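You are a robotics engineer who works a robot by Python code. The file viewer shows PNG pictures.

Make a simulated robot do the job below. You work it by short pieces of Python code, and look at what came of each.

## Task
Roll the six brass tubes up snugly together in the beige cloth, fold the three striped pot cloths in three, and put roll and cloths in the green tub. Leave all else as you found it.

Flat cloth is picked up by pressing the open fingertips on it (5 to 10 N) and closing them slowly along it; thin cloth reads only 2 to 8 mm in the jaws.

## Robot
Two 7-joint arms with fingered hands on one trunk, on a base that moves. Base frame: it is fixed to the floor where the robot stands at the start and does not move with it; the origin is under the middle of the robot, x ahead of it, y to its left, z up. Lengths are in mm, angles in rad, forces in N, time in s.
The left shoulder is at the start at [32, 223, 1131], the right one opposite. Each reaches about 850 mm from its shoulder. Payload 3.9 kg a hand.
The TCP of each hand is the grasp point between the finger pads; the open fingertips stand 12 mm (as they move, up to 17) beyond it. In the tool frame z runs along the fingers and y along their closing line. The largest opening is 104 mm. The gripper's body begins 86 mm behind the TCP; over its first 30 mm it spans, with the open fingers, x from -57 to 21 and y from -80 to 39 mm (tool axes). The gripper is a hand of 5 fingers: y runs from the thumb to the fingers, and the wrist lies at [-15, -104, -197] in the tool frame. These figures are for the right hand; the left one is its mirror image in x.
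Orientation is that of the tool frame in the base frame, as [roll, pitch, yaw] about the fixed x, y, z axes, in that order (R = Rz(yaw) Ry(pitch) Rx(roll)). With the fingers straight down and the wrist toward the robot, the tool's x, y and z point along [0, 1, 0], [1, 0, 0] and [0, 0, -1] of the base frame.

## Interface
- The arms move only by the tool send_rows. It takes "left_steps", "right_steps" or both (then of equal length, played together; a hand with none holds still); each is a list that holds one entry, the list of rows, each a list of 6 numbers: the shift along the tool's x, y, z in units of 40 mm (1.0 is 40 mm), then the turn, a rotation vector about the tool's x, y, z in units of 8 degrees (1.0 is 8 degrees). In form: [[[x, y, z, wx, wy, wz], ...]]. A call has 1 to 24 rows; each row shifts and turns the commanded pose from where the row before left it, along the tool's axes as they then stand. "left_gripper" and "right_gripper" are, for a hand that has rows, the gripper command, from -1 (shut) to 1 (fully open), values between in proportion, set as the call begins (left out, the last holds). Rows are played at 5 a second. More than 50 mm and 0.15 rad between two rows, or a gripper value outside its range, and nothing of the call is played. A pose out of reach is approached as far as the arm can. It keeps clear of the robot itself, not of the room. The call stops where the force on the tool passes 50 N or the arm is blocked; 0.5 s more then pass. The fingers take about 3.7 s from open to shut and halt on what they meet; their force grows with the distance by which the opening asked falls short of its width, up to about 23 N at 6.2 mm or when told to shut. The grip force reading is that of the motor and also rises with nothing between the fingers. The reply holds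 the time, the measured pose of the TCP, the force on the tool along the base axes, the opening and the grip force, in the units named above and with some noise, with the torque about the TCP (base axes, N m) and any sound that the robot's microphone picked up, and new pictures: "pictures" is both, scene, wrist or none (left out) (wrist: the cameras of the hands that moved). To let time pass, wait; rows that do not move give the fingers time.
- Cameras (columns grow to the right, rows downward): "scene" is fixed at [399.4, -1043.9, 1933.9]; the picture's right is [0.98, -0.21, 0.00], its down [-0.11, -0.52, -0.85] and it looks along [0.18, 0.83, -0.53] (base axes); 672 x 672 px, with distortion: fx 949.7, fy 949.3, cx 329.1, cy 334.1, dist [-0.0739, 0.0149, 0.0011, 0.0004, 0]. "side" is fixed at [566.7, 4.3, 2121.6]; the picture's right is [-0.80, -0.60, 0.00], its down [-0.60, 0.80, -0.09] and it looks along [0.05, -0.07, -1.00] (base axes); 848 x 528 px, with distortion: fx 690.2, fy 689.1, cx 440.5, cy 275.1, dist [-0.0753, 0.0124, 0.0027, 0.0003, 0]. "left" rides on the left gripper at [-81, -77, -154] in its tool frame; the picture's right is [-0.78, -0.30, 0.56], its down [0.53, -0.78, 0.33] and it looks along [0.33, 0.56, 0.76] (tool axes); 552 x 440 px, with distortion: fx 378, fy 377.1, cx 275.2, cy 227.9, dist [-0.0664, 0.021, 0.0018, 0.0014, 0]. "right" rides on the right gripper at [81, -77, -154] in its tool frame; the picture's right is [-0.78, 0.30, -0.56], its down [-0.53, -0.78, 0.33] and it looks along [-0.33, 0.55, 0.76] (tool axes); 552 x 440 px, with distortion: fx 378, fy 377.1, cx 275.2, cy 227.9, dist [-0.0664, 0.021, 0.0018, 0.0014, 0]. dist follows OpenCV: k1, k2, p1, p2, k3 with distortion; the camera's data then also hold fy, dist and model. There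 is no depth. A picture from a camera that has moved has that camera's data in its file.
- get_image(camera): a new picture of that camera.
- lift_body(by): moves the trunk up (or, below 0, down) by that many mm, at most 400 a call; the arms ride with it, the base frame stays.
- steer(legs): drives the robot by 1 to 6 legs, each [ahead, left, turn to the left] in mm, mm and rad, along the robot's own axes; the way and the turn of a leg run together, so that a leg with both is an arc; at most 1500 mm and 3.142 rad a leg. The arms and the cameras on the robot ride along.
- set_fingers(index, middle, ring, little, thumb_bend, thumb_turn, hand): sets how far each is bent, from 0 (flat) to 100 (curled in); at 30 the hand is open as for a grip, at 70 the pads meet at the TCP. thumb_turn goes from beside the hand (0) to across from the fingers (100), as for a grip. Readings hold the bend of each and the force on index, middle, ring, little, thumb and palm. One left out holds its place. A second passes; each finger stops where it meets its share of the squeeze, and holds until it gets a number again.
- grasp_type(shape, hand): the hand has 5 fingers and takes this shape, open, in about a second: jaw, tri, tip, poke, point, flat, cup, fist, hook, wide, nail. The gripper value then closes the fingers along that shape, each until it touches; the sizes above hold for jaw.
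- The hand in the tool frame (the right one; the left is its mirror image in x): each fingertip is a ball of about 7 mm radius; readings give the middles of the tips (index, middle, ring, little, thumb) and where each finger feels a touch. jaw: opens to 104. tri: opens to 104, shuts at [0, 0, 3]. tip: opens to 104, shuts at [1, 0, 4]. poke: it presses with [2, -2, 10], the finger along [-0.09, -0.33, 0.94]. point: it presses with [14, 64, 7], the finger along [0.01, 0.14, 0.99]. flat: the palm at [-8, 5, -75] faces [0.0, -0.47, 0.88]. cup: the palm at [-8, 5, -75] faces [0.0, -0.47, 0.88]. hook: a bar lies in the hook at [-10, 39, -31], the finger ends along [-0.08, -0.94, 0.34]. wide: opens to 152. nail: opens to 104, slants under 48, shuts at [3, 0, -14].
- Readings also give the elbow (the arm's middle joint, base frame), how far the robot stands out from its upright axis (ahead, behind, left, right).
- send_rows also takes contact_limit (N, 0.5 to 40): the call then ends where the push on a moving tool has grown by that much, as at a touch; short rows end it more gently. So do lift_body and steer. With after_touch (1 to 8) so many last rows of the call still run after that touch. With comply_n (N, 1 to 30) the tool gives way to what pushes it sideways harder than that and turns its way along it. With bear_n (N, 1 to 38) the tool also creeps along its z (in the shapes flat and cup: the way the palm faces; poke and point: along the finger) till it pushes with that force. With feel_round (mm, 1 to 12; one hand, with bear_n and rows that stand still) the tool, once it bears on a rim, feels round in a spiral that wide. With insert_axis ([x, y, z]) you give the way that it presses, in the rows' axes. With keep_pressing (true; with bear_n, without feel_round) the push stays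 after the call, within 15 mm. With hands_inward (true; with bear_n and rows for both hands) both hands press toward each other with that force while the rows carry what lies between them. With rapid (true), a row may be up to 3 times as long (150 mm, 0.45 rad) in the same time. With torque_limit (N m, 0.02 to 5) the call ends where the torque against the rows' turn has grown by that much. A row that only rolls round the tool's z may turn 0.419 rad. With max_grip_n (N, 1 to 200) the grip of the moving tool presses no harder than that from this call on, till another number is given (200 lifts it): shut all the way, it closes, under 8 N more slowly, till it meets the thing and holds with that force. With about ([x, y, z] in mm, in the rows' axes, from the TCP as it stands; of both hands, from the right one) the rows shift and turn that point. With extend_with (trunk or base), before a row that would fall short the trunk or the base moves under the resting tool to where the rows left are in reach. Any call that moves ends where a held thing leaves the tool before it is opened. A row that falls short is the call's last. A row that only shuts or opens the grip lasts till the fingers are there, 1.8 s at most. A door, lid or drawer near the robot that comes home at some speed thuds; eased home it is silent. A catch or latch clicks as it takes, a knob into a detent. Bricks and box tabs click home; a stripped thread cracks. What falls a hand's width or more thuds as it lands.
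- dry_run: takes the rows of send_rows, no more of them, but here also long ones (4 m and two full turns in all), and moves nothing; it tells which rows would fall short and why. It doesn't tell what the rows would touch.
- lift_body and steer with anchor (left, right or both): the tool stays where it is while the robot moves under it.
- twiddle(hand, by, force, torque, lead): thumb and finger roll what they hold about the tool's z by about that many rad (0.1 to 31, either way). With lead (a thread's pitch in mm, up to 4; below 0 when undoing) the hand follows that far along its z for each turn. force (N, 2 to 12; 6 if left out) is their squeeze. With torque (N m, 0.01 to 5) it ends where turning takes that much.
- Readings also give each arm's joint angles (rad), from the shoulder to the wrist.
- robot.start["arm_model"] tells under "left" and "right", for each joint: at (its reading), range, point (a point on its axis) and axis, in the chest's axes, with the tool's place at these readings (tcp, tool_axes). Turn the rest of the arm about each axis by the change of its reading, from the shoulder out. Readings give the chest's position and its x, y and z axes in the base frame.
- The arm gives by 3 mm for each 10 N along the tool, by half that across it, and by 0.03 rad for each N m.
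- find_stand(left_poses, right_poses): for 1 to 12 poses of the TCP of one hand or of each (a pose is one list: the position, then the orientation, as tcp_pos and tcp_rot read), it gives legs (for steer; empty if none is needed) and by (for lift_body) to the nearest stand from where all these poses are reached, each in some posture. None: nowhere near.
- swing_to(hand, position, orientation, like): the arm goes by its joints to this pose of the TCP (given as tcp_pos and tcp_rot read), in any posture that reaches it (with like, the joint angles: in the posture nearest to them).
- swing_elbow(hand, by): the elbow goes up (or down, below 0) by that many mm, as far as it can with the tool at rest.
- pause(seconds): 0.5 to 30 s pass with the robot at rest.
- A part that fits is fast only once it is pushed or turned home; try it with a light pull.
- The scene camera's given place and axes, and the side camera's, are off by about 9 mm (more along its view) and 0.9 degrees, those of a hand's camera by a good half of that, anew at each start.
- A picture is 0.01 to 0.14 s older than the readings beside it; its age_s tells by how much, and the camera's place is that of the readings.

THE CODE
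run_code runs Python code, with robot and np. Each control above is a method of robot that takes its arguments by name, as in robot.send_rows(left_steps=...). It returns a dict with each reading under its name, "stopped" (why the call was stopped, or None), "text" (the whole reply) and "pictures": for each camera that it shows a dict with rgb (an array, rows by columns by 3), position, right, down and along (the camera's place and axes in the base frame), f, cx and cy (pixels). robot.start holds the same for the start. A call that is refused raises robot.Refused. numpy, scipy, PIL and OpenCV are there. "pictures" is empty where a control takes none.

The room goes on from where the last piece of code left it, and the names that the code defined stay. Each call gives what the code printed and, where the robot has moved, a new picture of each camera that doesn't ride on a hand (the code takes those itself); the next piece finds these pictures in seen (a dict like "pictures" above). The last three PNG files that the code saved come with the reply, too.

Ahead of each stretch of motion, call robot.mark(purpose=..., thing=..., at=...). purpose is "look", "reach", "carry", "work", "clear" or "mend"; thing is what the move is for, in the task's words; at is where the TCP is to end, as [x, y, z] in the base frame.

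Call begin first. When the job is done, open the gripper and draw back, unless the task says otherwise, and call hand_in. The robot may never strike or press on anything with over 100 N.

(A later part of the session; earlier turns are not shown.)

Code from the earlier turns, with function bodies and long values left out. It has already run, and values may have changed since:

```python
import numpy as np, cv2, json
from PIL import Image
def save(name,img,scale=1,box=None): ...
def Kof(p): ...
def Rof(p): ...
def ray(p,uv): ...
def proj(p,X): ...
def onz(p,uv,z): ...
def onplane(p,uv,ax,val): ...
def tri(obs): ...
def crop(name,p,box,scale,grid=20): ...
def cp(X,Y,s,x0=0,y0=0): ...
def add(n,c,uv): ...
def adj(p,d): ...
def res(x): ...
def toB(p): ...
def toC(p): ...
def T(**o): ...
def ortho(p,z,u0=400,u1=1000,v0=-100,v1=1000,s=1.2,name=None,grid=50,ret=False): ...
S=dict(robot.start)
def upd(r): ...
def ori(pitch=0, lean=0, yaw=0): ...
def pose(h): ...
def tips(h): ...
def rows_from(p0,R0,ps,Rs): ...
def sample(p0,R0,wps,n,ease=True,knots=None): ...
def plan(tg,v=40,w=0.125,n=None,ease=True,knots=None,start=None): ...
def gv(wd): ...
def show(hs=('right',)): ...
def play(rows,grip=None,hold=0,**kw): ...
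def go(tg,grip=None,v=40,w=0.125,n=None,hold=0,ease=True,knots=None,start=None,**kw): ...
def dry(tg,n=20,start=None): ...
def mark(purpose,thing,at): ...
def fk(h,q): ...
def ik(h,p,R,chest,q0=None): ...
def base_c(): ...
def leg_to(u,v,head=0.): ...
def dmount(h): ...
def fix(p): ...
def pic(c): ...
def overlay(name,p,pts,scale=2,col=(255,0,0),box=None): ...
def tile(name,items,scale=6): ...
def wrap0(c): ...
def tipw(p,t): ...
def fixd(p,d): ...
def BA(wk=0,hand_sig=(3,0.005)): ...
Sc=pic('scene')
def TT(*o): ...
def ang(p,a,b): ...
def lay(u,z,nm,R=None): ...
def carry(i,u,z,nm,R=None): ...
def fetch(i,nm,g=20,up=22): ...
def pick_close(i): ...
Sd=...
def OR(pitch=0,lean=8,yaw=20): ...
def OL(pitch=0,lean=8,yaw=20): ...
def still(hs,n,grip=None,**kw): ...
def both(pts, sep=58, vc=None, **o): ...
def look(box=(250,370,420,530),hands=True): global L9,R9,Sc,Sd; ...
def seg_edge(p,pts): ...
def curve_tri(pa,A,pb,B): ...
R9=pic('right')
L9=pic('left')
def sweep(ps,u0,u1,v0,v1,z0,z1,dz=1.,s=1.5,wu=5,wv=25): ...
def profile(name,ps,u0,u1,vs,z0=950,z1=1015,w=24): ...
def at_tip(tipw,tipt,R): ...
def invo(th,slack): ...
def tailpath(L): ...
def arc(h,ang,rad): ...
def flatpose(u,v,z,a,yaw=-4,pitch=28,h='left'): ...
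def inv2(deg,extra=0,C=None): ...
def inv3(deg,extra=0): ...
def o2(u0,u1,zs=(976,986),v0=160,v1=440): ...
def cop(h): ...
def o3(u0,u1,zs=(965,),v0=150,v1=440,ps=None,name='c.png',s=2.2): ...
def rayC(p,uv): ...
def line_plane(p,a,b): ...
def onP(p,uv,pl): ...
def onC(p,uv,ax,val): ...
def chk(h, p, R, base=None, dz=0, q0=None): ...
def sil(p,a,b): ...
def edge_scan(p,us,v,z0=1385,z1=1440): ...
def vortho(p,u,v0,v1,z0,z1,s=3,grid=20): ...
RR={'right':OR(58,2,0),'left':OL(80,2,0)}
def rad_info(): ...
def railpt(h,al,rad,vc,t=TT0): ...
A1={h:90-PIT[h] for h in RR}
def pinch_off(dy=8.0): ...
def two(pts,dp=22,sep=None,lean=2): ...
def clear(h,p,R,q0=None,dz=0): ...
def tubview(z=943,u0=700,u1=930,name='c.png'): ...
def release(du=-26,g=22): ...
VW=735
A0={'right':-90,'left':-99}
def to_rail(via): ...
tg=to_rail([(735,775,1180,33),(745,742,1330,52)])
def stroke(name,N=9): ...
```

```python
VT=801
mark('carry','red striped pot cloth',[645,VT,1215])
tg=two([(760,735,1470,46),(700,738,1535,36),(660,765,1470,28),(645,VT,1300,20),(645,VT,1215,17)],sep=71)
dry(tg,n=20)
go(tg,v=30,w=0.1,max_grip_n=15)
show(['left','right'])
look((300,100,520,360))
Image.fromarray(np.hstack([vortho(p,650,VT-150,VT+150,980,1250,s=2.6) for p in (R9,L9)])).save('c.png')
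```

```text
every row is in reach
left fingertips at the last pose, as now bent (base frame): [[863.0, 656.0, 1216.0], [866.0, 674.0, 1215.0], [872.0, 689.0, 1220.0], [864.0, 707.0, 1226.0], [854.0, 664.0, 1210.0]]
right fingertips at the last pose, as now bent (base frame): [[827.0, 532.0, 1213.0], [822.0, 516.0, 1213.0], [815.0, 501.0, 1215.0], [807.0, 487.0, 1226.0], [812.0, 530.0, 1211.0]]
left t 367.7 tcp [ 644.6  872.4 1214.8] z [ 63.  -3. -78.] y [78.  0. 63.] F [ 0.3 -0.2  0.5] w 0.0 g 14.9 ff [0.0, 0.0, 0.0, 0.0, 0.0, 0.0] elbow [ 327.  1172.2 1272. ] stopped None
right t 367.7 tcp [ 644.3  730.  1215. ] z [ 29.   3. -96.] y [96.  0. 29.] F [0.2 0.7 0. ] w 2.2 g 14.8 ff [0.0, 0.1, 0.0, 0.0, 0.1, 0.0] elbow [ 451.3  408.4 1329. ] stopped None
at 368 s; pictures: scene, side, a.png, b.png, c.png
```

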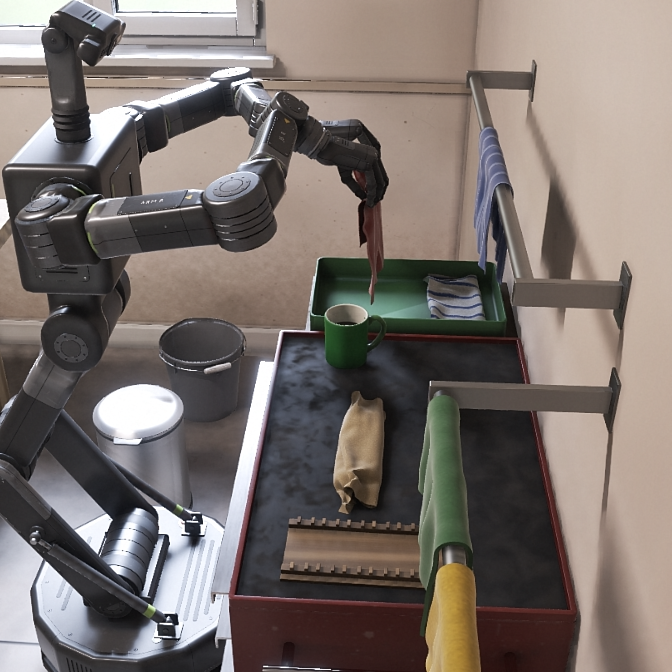

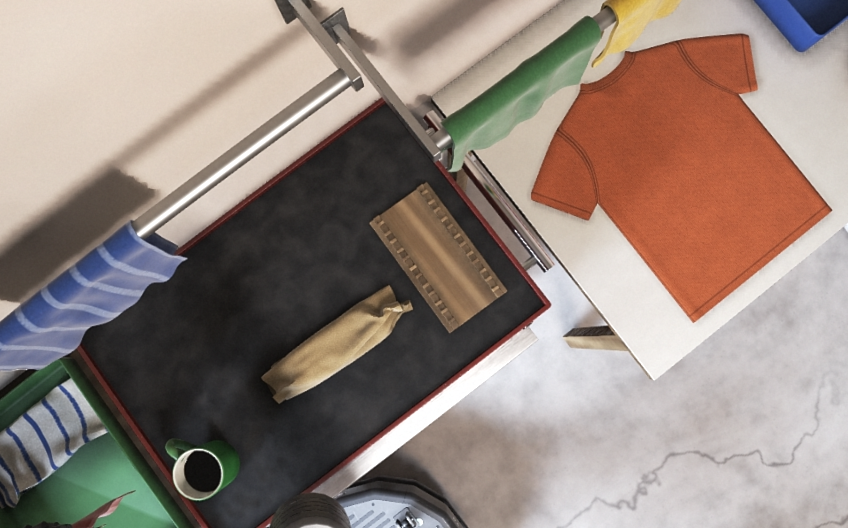

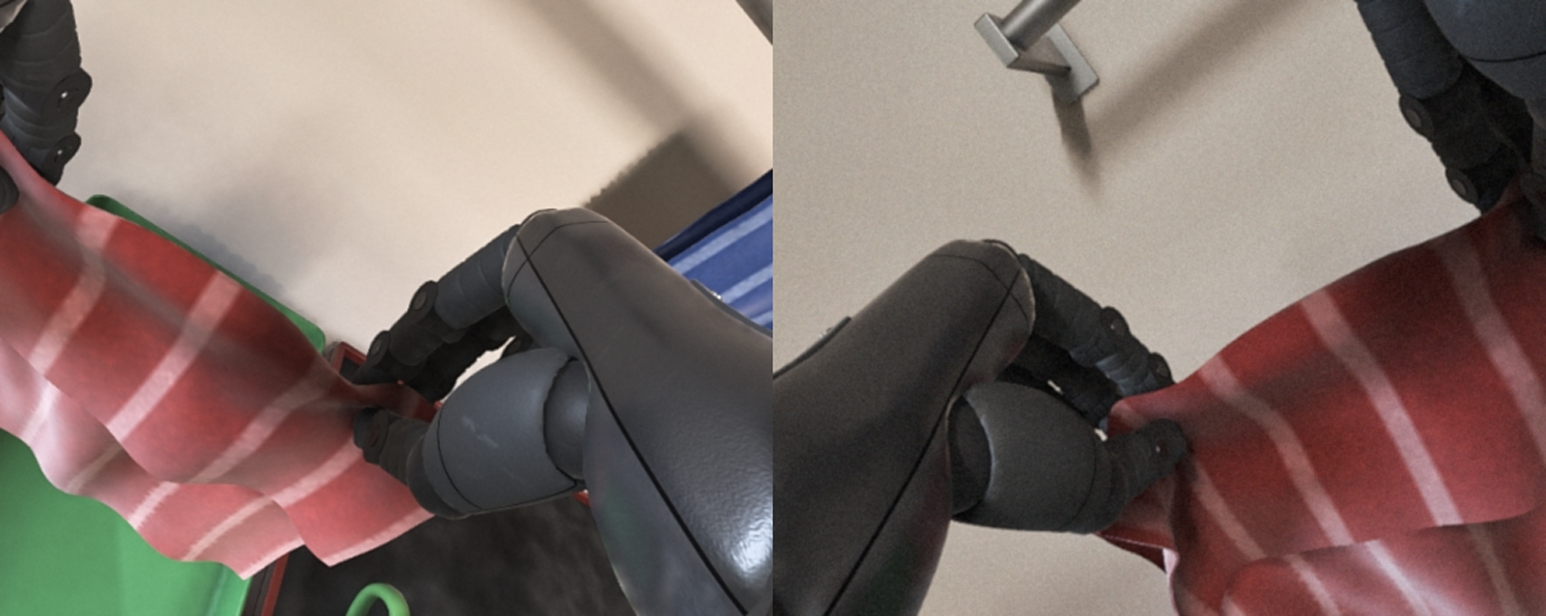

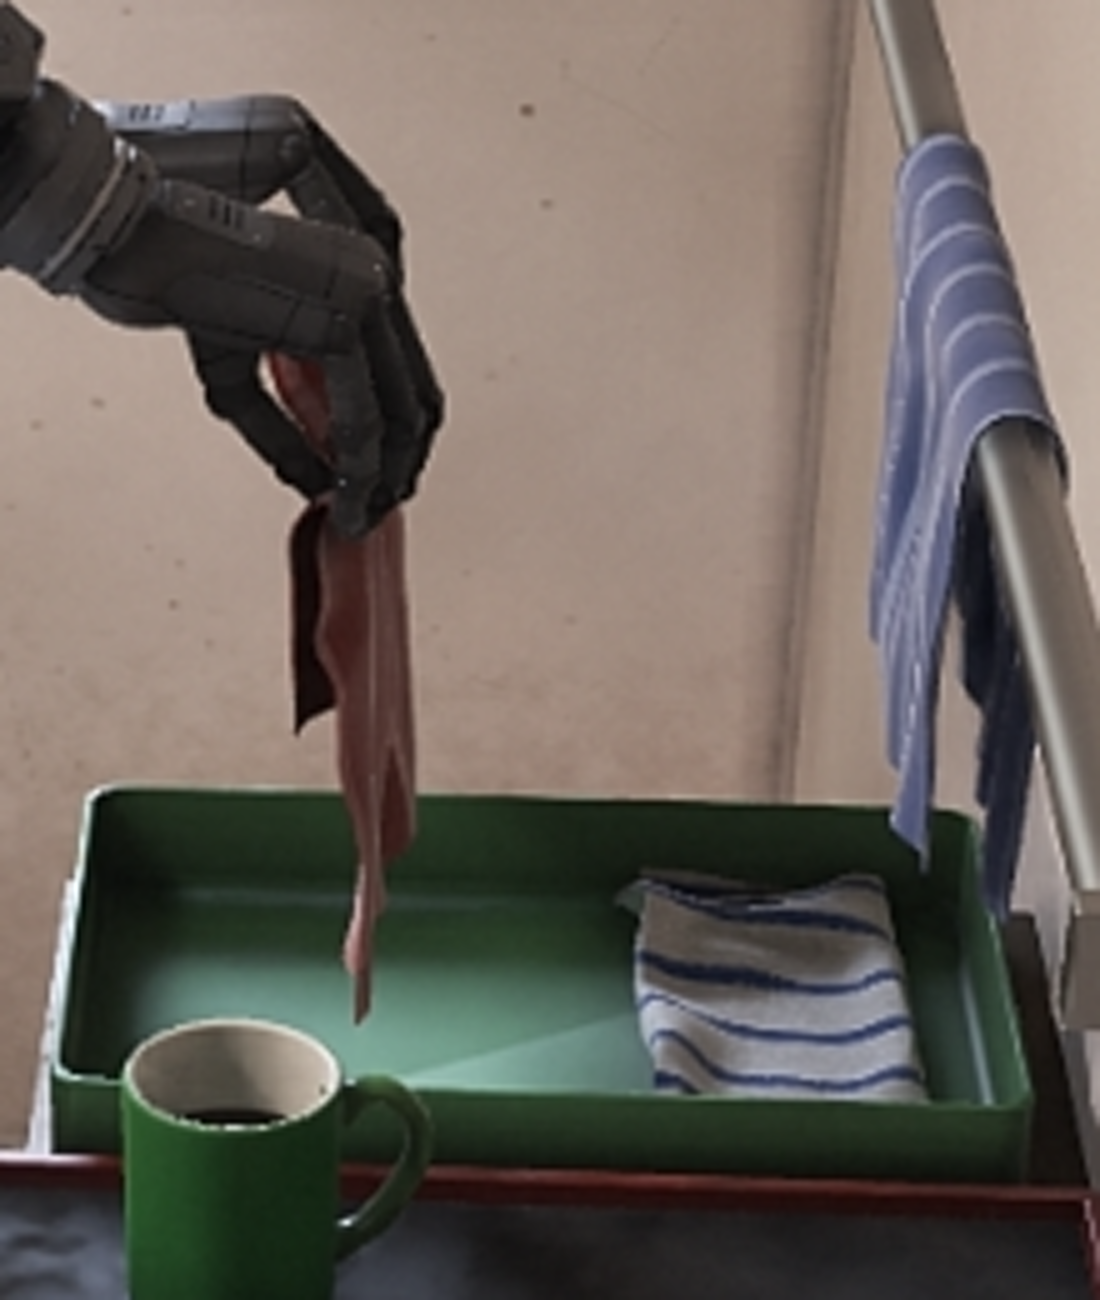

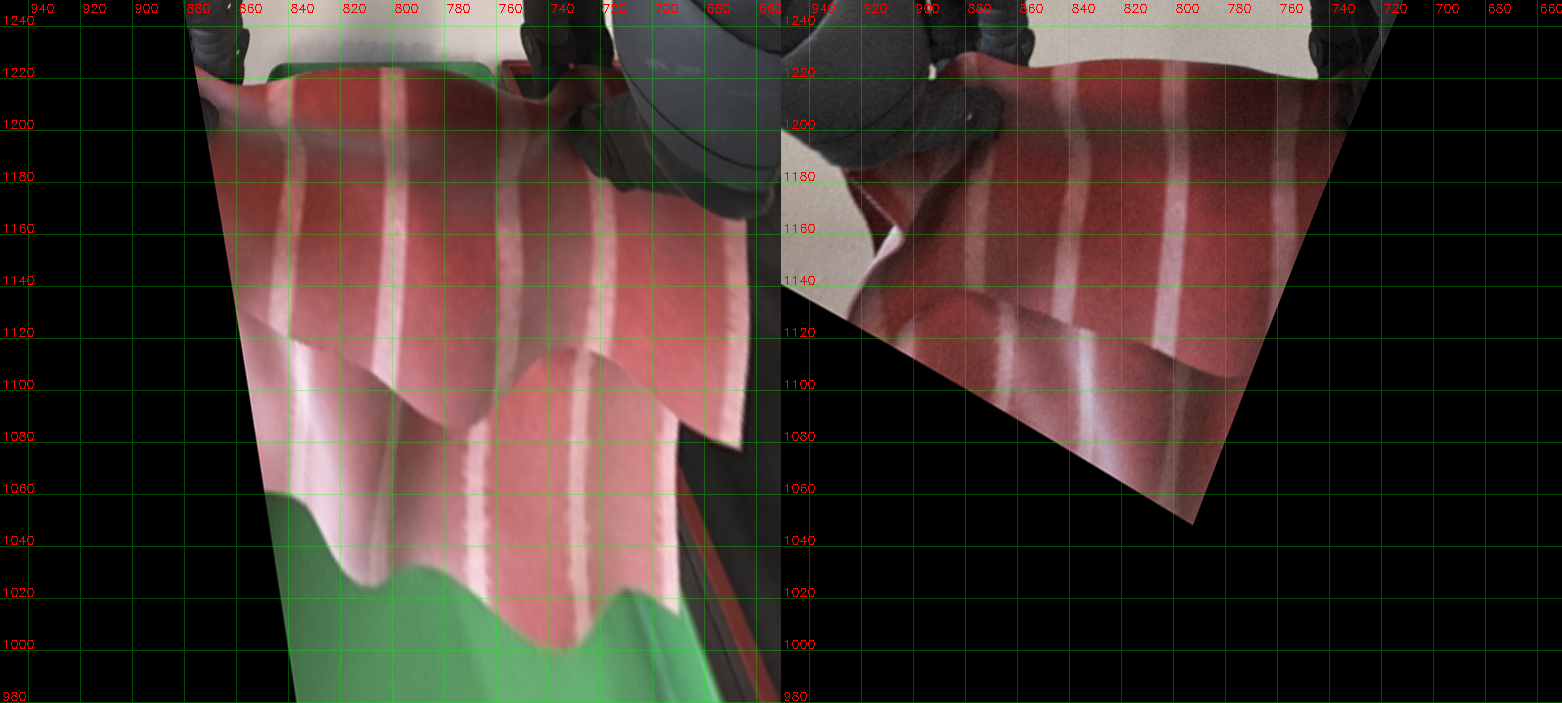

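```python
print(TT((Sd,(134,491)),(Sc,(371.6,304.5)),(R9,proj(R9,toB([650,690,1014]))[0])))
mark('work','red striped pot cloth: fold in three',[772,VT,1042])
tg=two([(650,VT,1180,17),(657,VT,1153,17),(670,VT,1137,17),(695,VT,1121,18),(738,VT,1081,20),(772,VT,1043,22)],sep=71)
go(tg,v=19)
show(['left','right'])
look((330,170,530,345))
tubview(u0=600,u1=860)
```

```text
(array([ 651.4,  690.4, 1012.3]), [[0.7, -0.9], [-0.7, -0.4], [-0.7, -1.3]])
left t 372.4 tcp [ 773.4  872.8 1043. ] z [ 69.  -3. -72.] y [72.  0. 69.] F [ 0.1 -0.3  0.8] w 0.0 g 14.8 ff [0.0, 0.1, 0.0, 0.1, 0.0, 0.0] elbow [ 370.5 1121.1 1180. ] stopped None
right t 372.4 tcp [ 772.5  730.7 1043.2] z [ 37.   4. -93.] y [93. -0. 37.] F [-0.2  0.7 -0.1] w 2.2 g 15.1 ff [0.0, 0.1, 0.0, 0.1, 0.0, 0.0] elbow [ 460.8  441.2 1231. ] stopped None
at 373 s; pictures: scene, side, a.png, b.png, c.png
```

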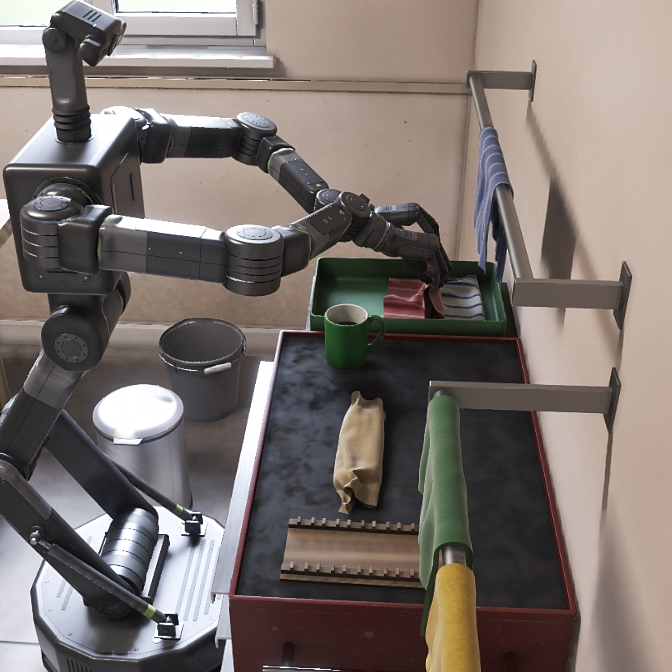

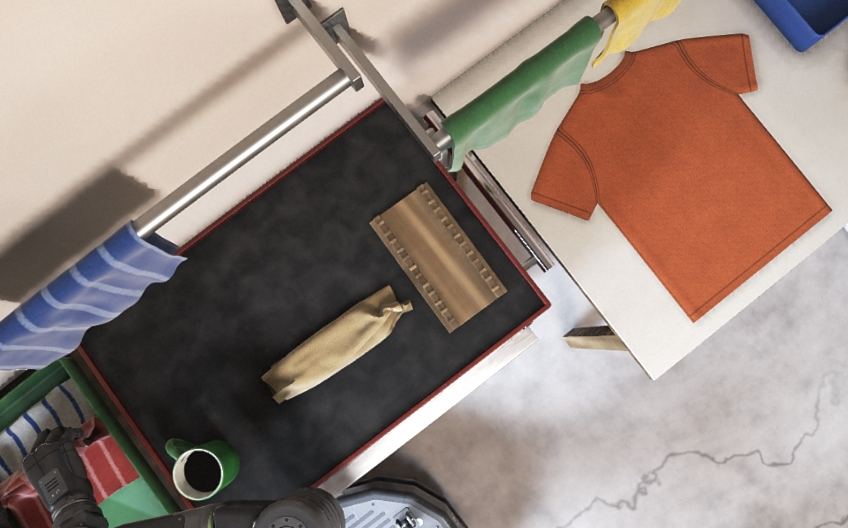

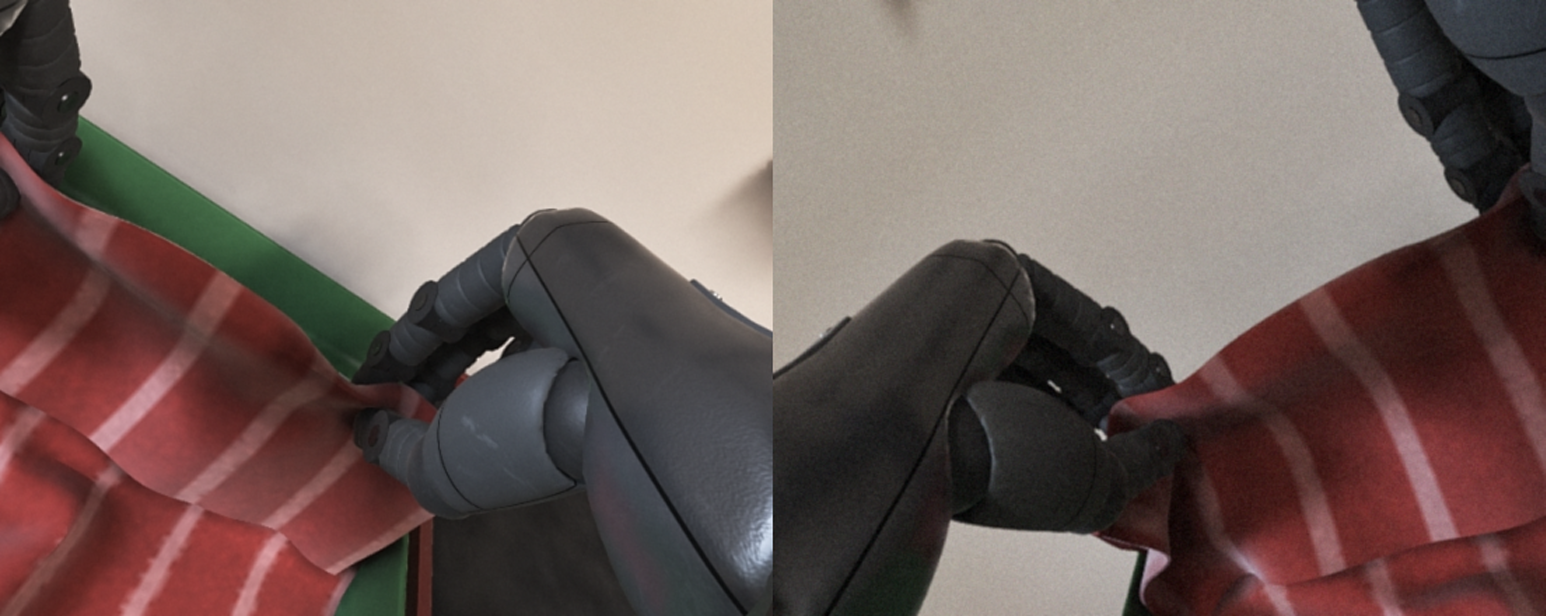

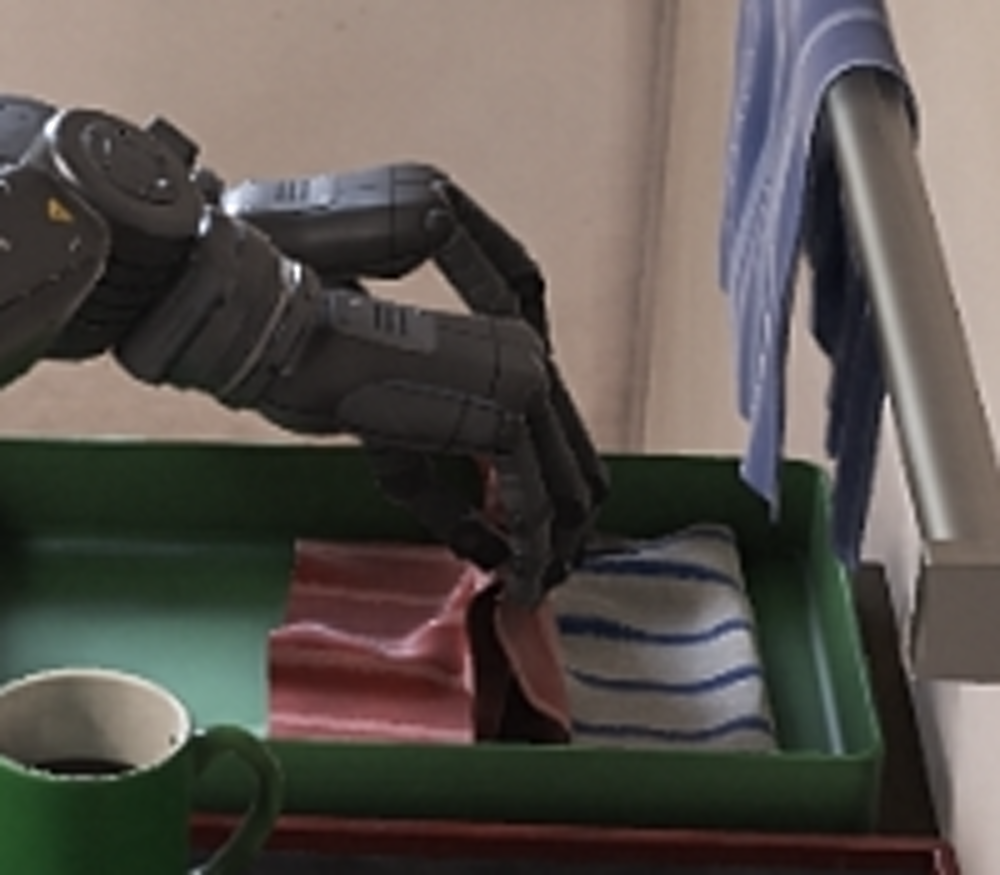

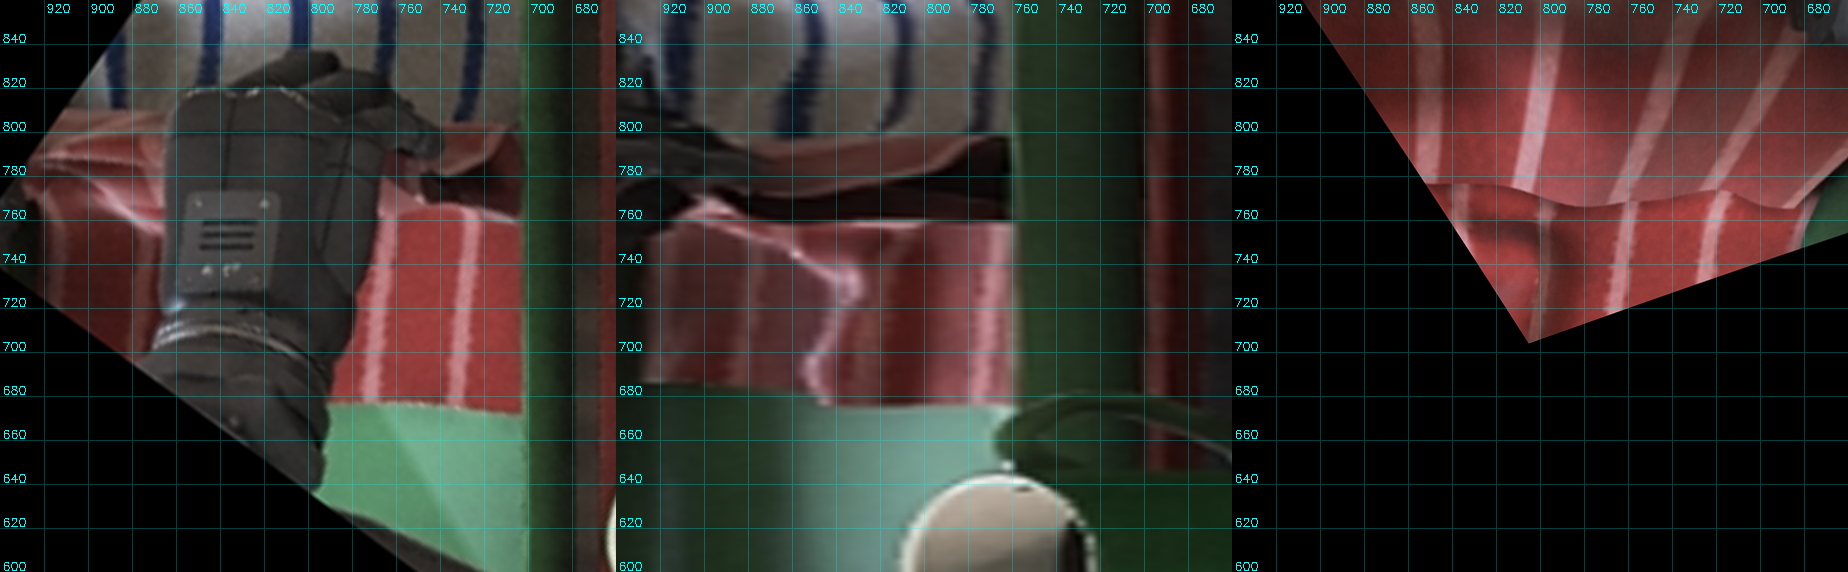

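```python
mark('work','red striped pot cloth: fold in three',[695,VT,963])
tg=two([(752,VT,1027,21),(722,VT,1001,20),(700,VT,978,19),(691,VT,964,19)],sep=69.5,lean=1)
tg['left']=[(np.array(p)+[k,-0.7,0],R) for (p,R),k in zip(tg['left'],(2,5,7,8))]
print([round(clear('right',*w)[3]) for w in tg['right']])
go(tg,v=13)
show(['left','right'])
look((330,170,530,345))
tubview(z=948,u0=600,u1=860)
```

```text
[130, 113, 105, 103]
left t 375.4 tcp [698.9 868.6 964.7] z [ 66.  -1. -75.] y [75. -1. 66.] F [ 0.3 -2.   2.4] w 0.0 g 14.3 ff [0.1, 0.0, 0.0, 2.6, 0.0, 0.1] elbow [ 343.4 1132.2 1144. ] stopped None
right t 375.4 tcp [691.  731.4 964.8] z [ 33.   1. -94.] y [94.  1. 33.] F [0.4 2.1 1.4] w 1.3 g 14.6 ff [0.0, 0.1, 0.0, 2.1, 0.0, 0.0] elbow [ 453.2  427.6 1189. ] stopped None
at 376 s; pictures: scene, side, a.png, b.png, c.png
```

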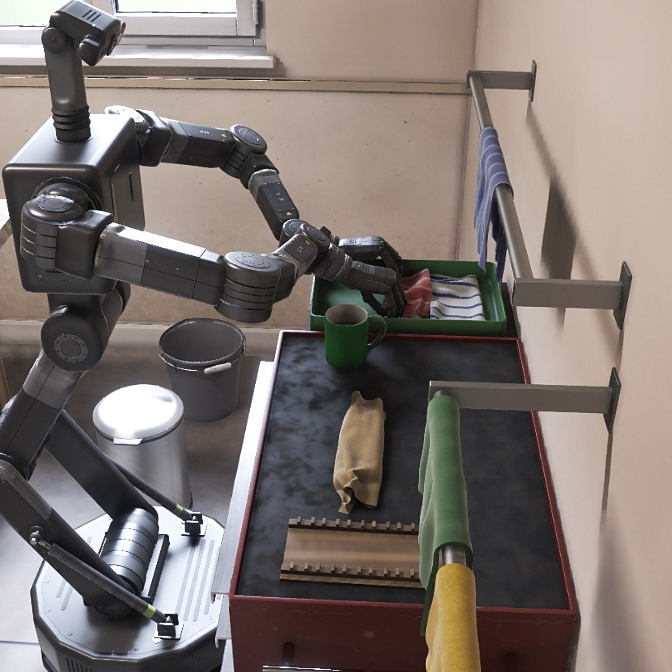

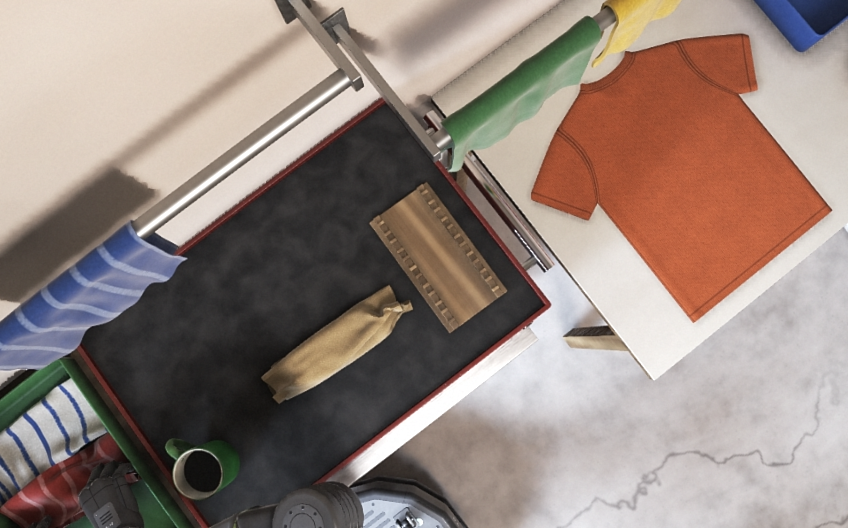

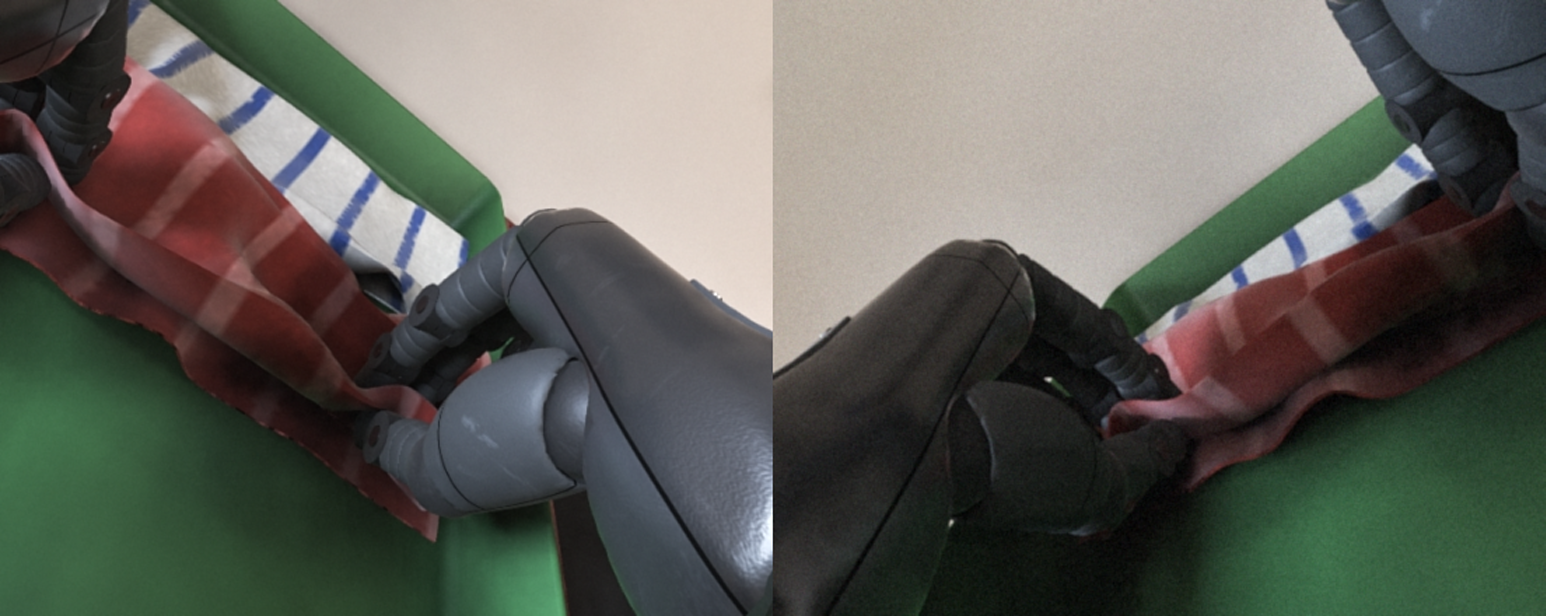

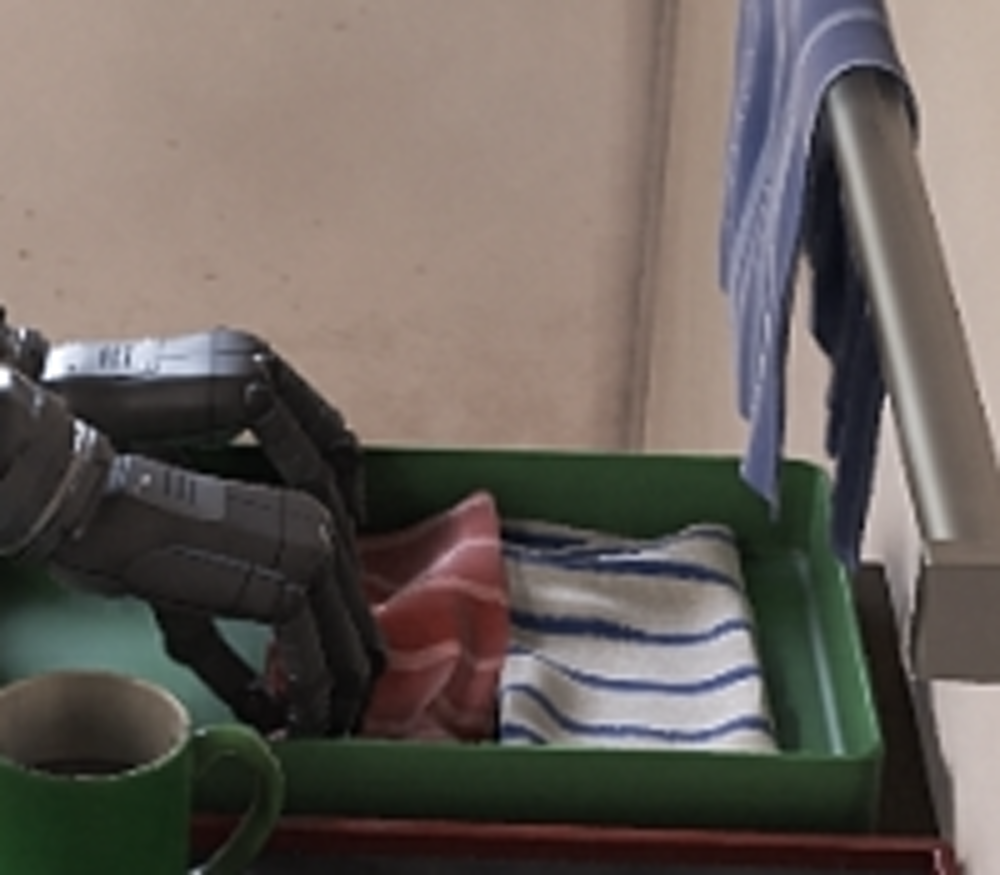

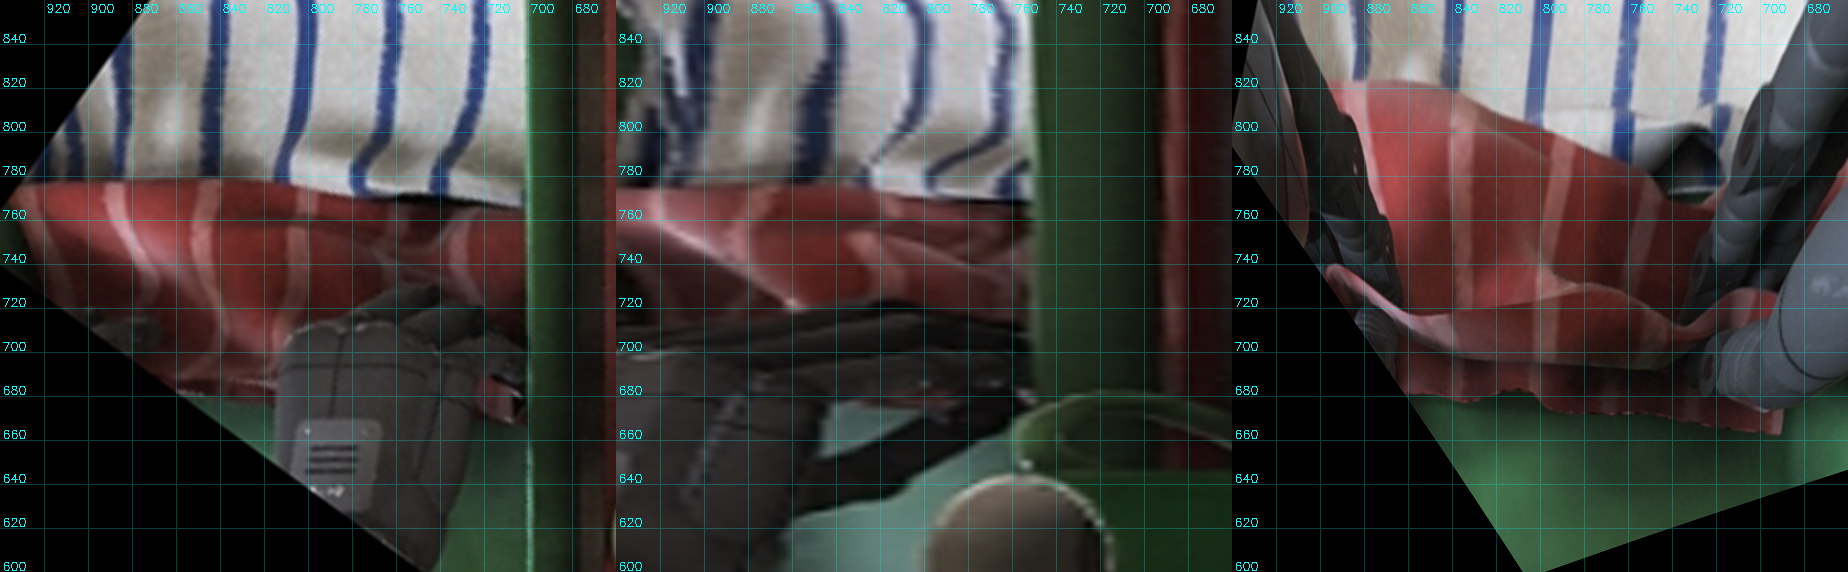

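```python
tg={}
for h,s in (('left',-1),('right',1)):
    p,R=pose(h);tg[h]=[(p+[-9,s*1.5,-3],R)]
go(tg,n=3)
mark('clear','red striped pot cloth',[650,801,1008])
release(g=18)
show(['left','right'])
look((330,170,530,345))
tubview(z=948,u0=600,u1=860)
```

```text
left t 379.6 tcp [ 650.4  866.  1005.6] z [ 66.  -2. -75.] y [75. -0. 66.] F [0.2 0.3 0.8] w 18.8 g 0.1 ff [0.0, 0.0, 0.1, 0.0, 0.0, 0.0] elbow [ 327.1 1153.5 1162. ] stopped None
right t 379.6 tcp [ 642.6  734.2 1005.4] z [ 33.   2. -94.] y [94.  0. 33.] F [-0.1  0.2  0.1] w 16.6 g 0.1 ff [0.1, 0.0, 0.0, 0.0, 0.1, 0.0] elbow [ 455.2  416.7 1210. ] stopped None
at 380 s; pictures: scene, side, a.png, b.png, c.png
```

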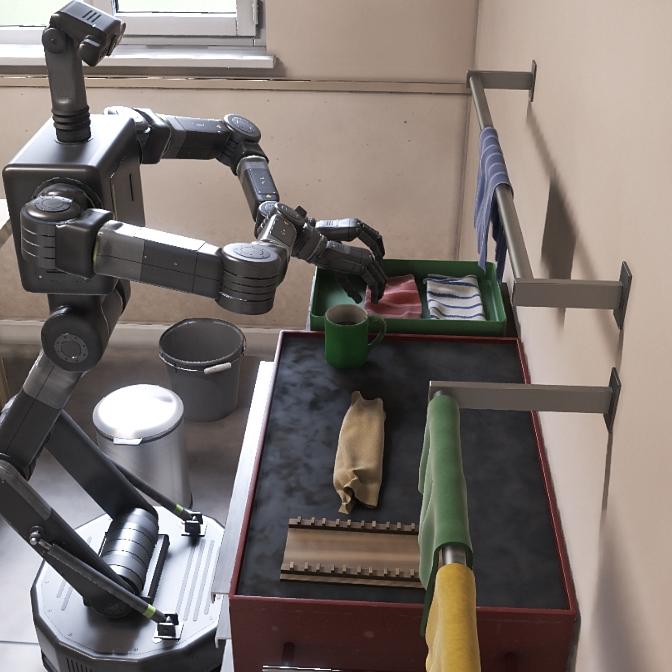

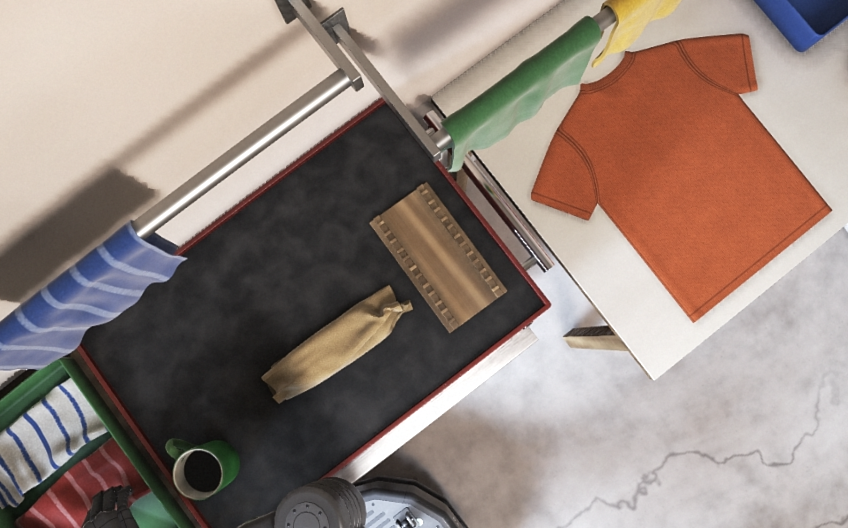

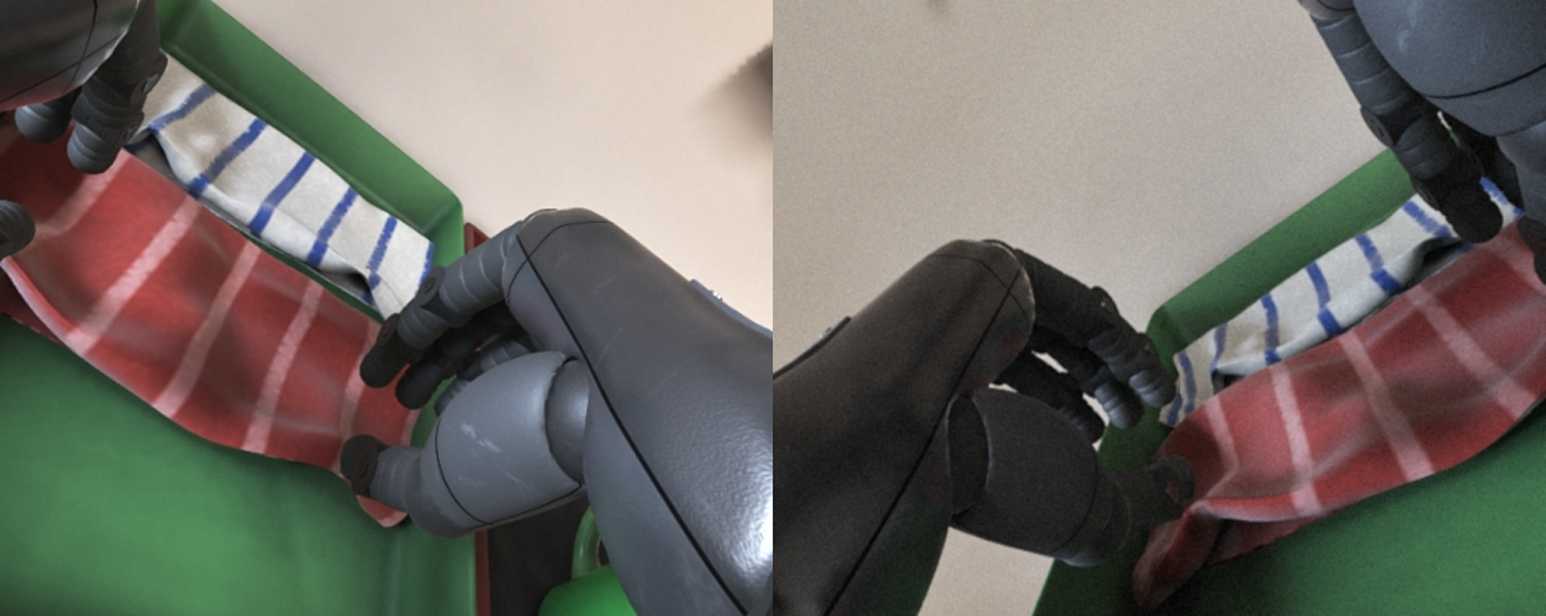

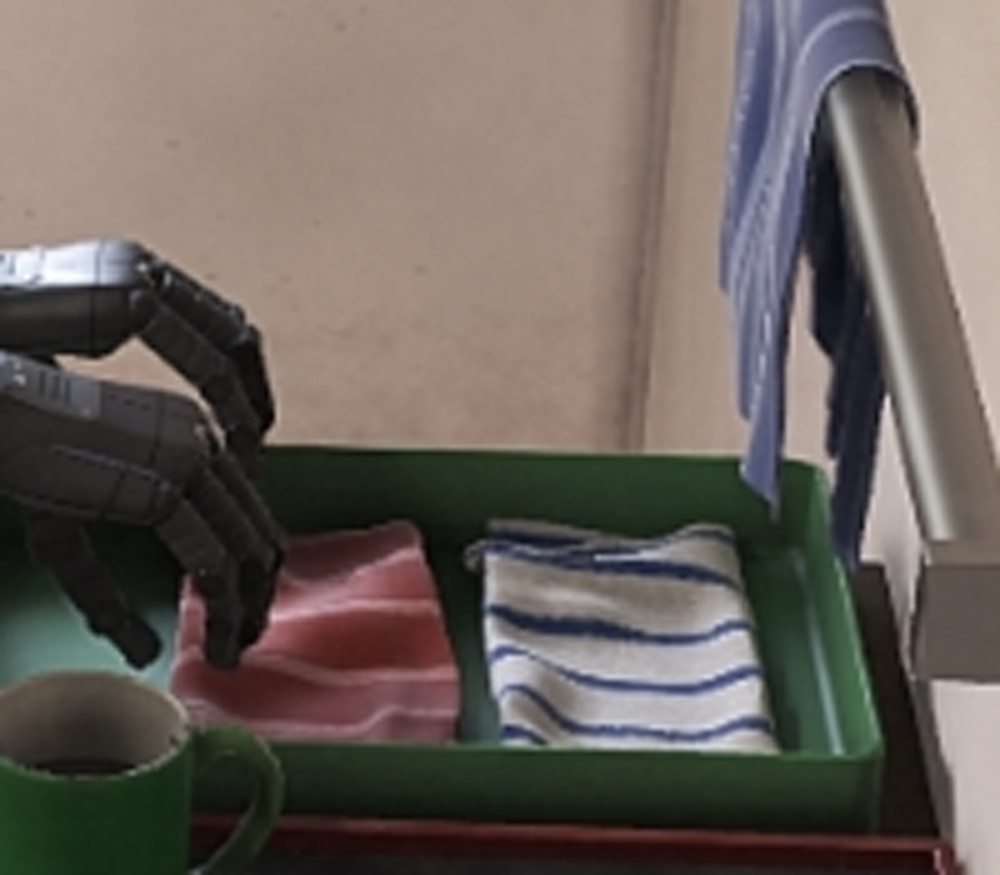

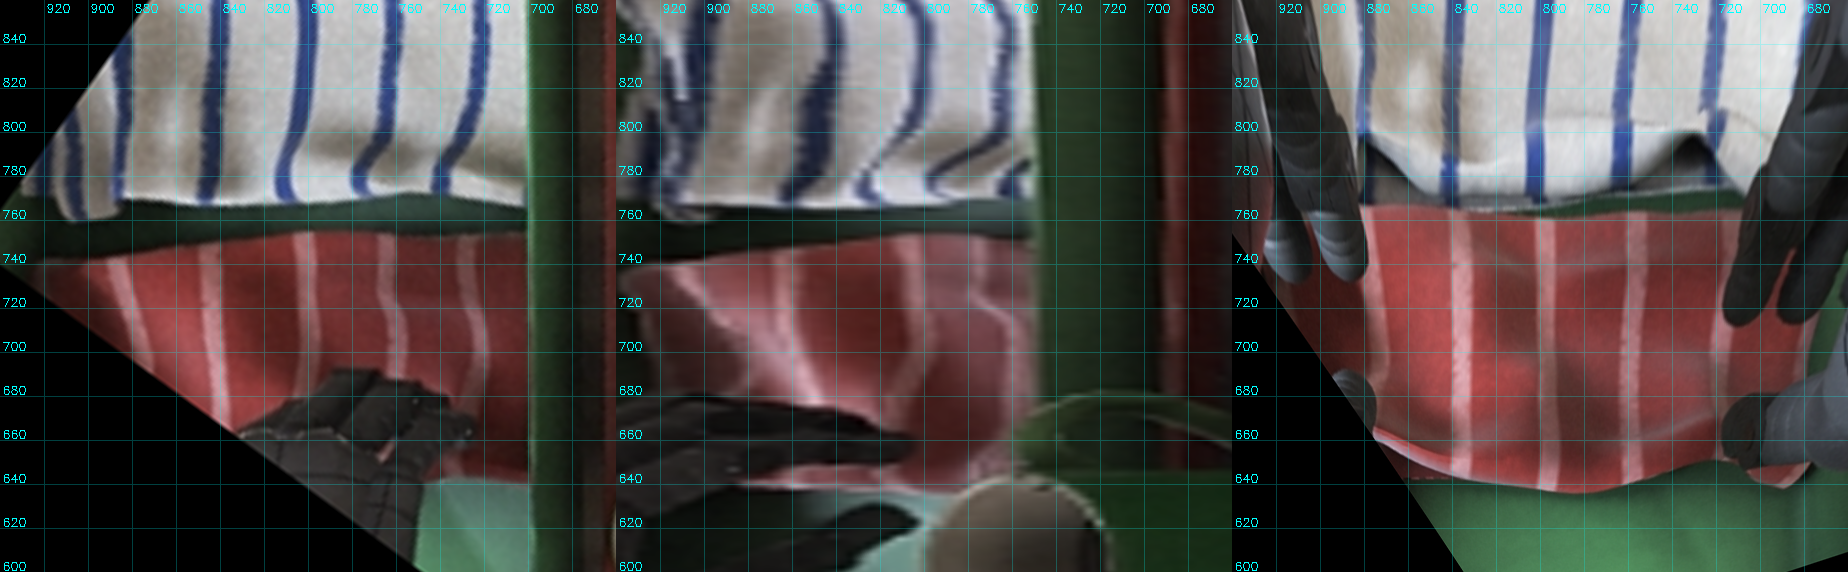

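```python
VW=459;A0={'right':-73,'left':-82}
tg=to_rail([(660,770,1170,26),(705,590,1310,45),(745,475,1375,55)])
t2={h:tg[h]+[railpt(h,A1[h],17.7,VW)] for h in tg}
dry(t2,n=24)
q1=np.array(S['left_joint angles']);q0=np.array(S['right_joint angles'])
for wl,wr in zip(t2['left'],t2['right']):
    q1,e1,el1=chk('left',*wl,q0=q1);q0,e0,el0,c=clear('right',*wr,q0);print(np.round(q1,2).tolist(),round(e1,1),'|',np.round(q0,2).tolist(),round(e0,1),el0.round(),round(c))
```

```text
every row is in reach
left fingertips at the last pose, as now bent (base frame): [[944.0, 277.0, 1409.0], [949.0, 294.0, 1409.0], [951.0, 311.0, 1410.0], [945.0, 329.0, 1414.0], [940.0, 285.0, 1377.0]]
right fingertips at the last pose, as now bent (base frame): [[912.0, 155.0, 1407.0], [908.0, 139.0, 1407.0], [901.0, 123.0, 1409.0], [889.0, 110.0, 1417.0], [893.0, 154.0, 1379.0]]
[1.38, 0.89, -1.49, 2.23, -0.04, -1.31, 1.55] 0.0 | [1.67, 0.33, -1.55, 1.87, 0.58, -1.53, 1.56] 0.0 [ 451.  378. 1293.] 197
[1.57, 0.28, -1.47, 1.83, -0.21, -1.5, 1.5] 0.0 | [1.8, 0.84, -1.47, 1.99, 0.48, -1.19, 1.34] 0.0 [ 362.  232. 1315.] 297
[1.66, -0.09, -1.5, 1.3, -0.34, -1.35, 1.58] 0.0 | [1.82, 1.04, -1.44, 1.81, 0.46, -0.81, 1.2] 0.0 [ 311.  190. 1308.] 373
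[1.67, -0.17, -1.52, 1.1, -0.39, -1.25, 1.66] 0.0 | [1.83, 1.02, -1.43, 1.71, 0.45, -0.72, 1.18] 0.0 [ 317.  194. 1311.] 396
[1.66, -0.23, -1.54, 0.91, -0.43, -1.13, 1.74] 0.0 | [1.79, 0.95, -1.44, 1.58, 0.4, -0.66, 1.19] 0.0 [ 336.  208. 1307.] 385
[1.69, -0.29, -1.53, 0.73, -0.43, -1.02, 1.78] 0.0 | [1.81, 0.88, -1.45, 1.44, 0.44, -0.6, 1.15] 0.0 [ 354.  224. 1315.] 393
at 380 s; pictures: scene, side
```

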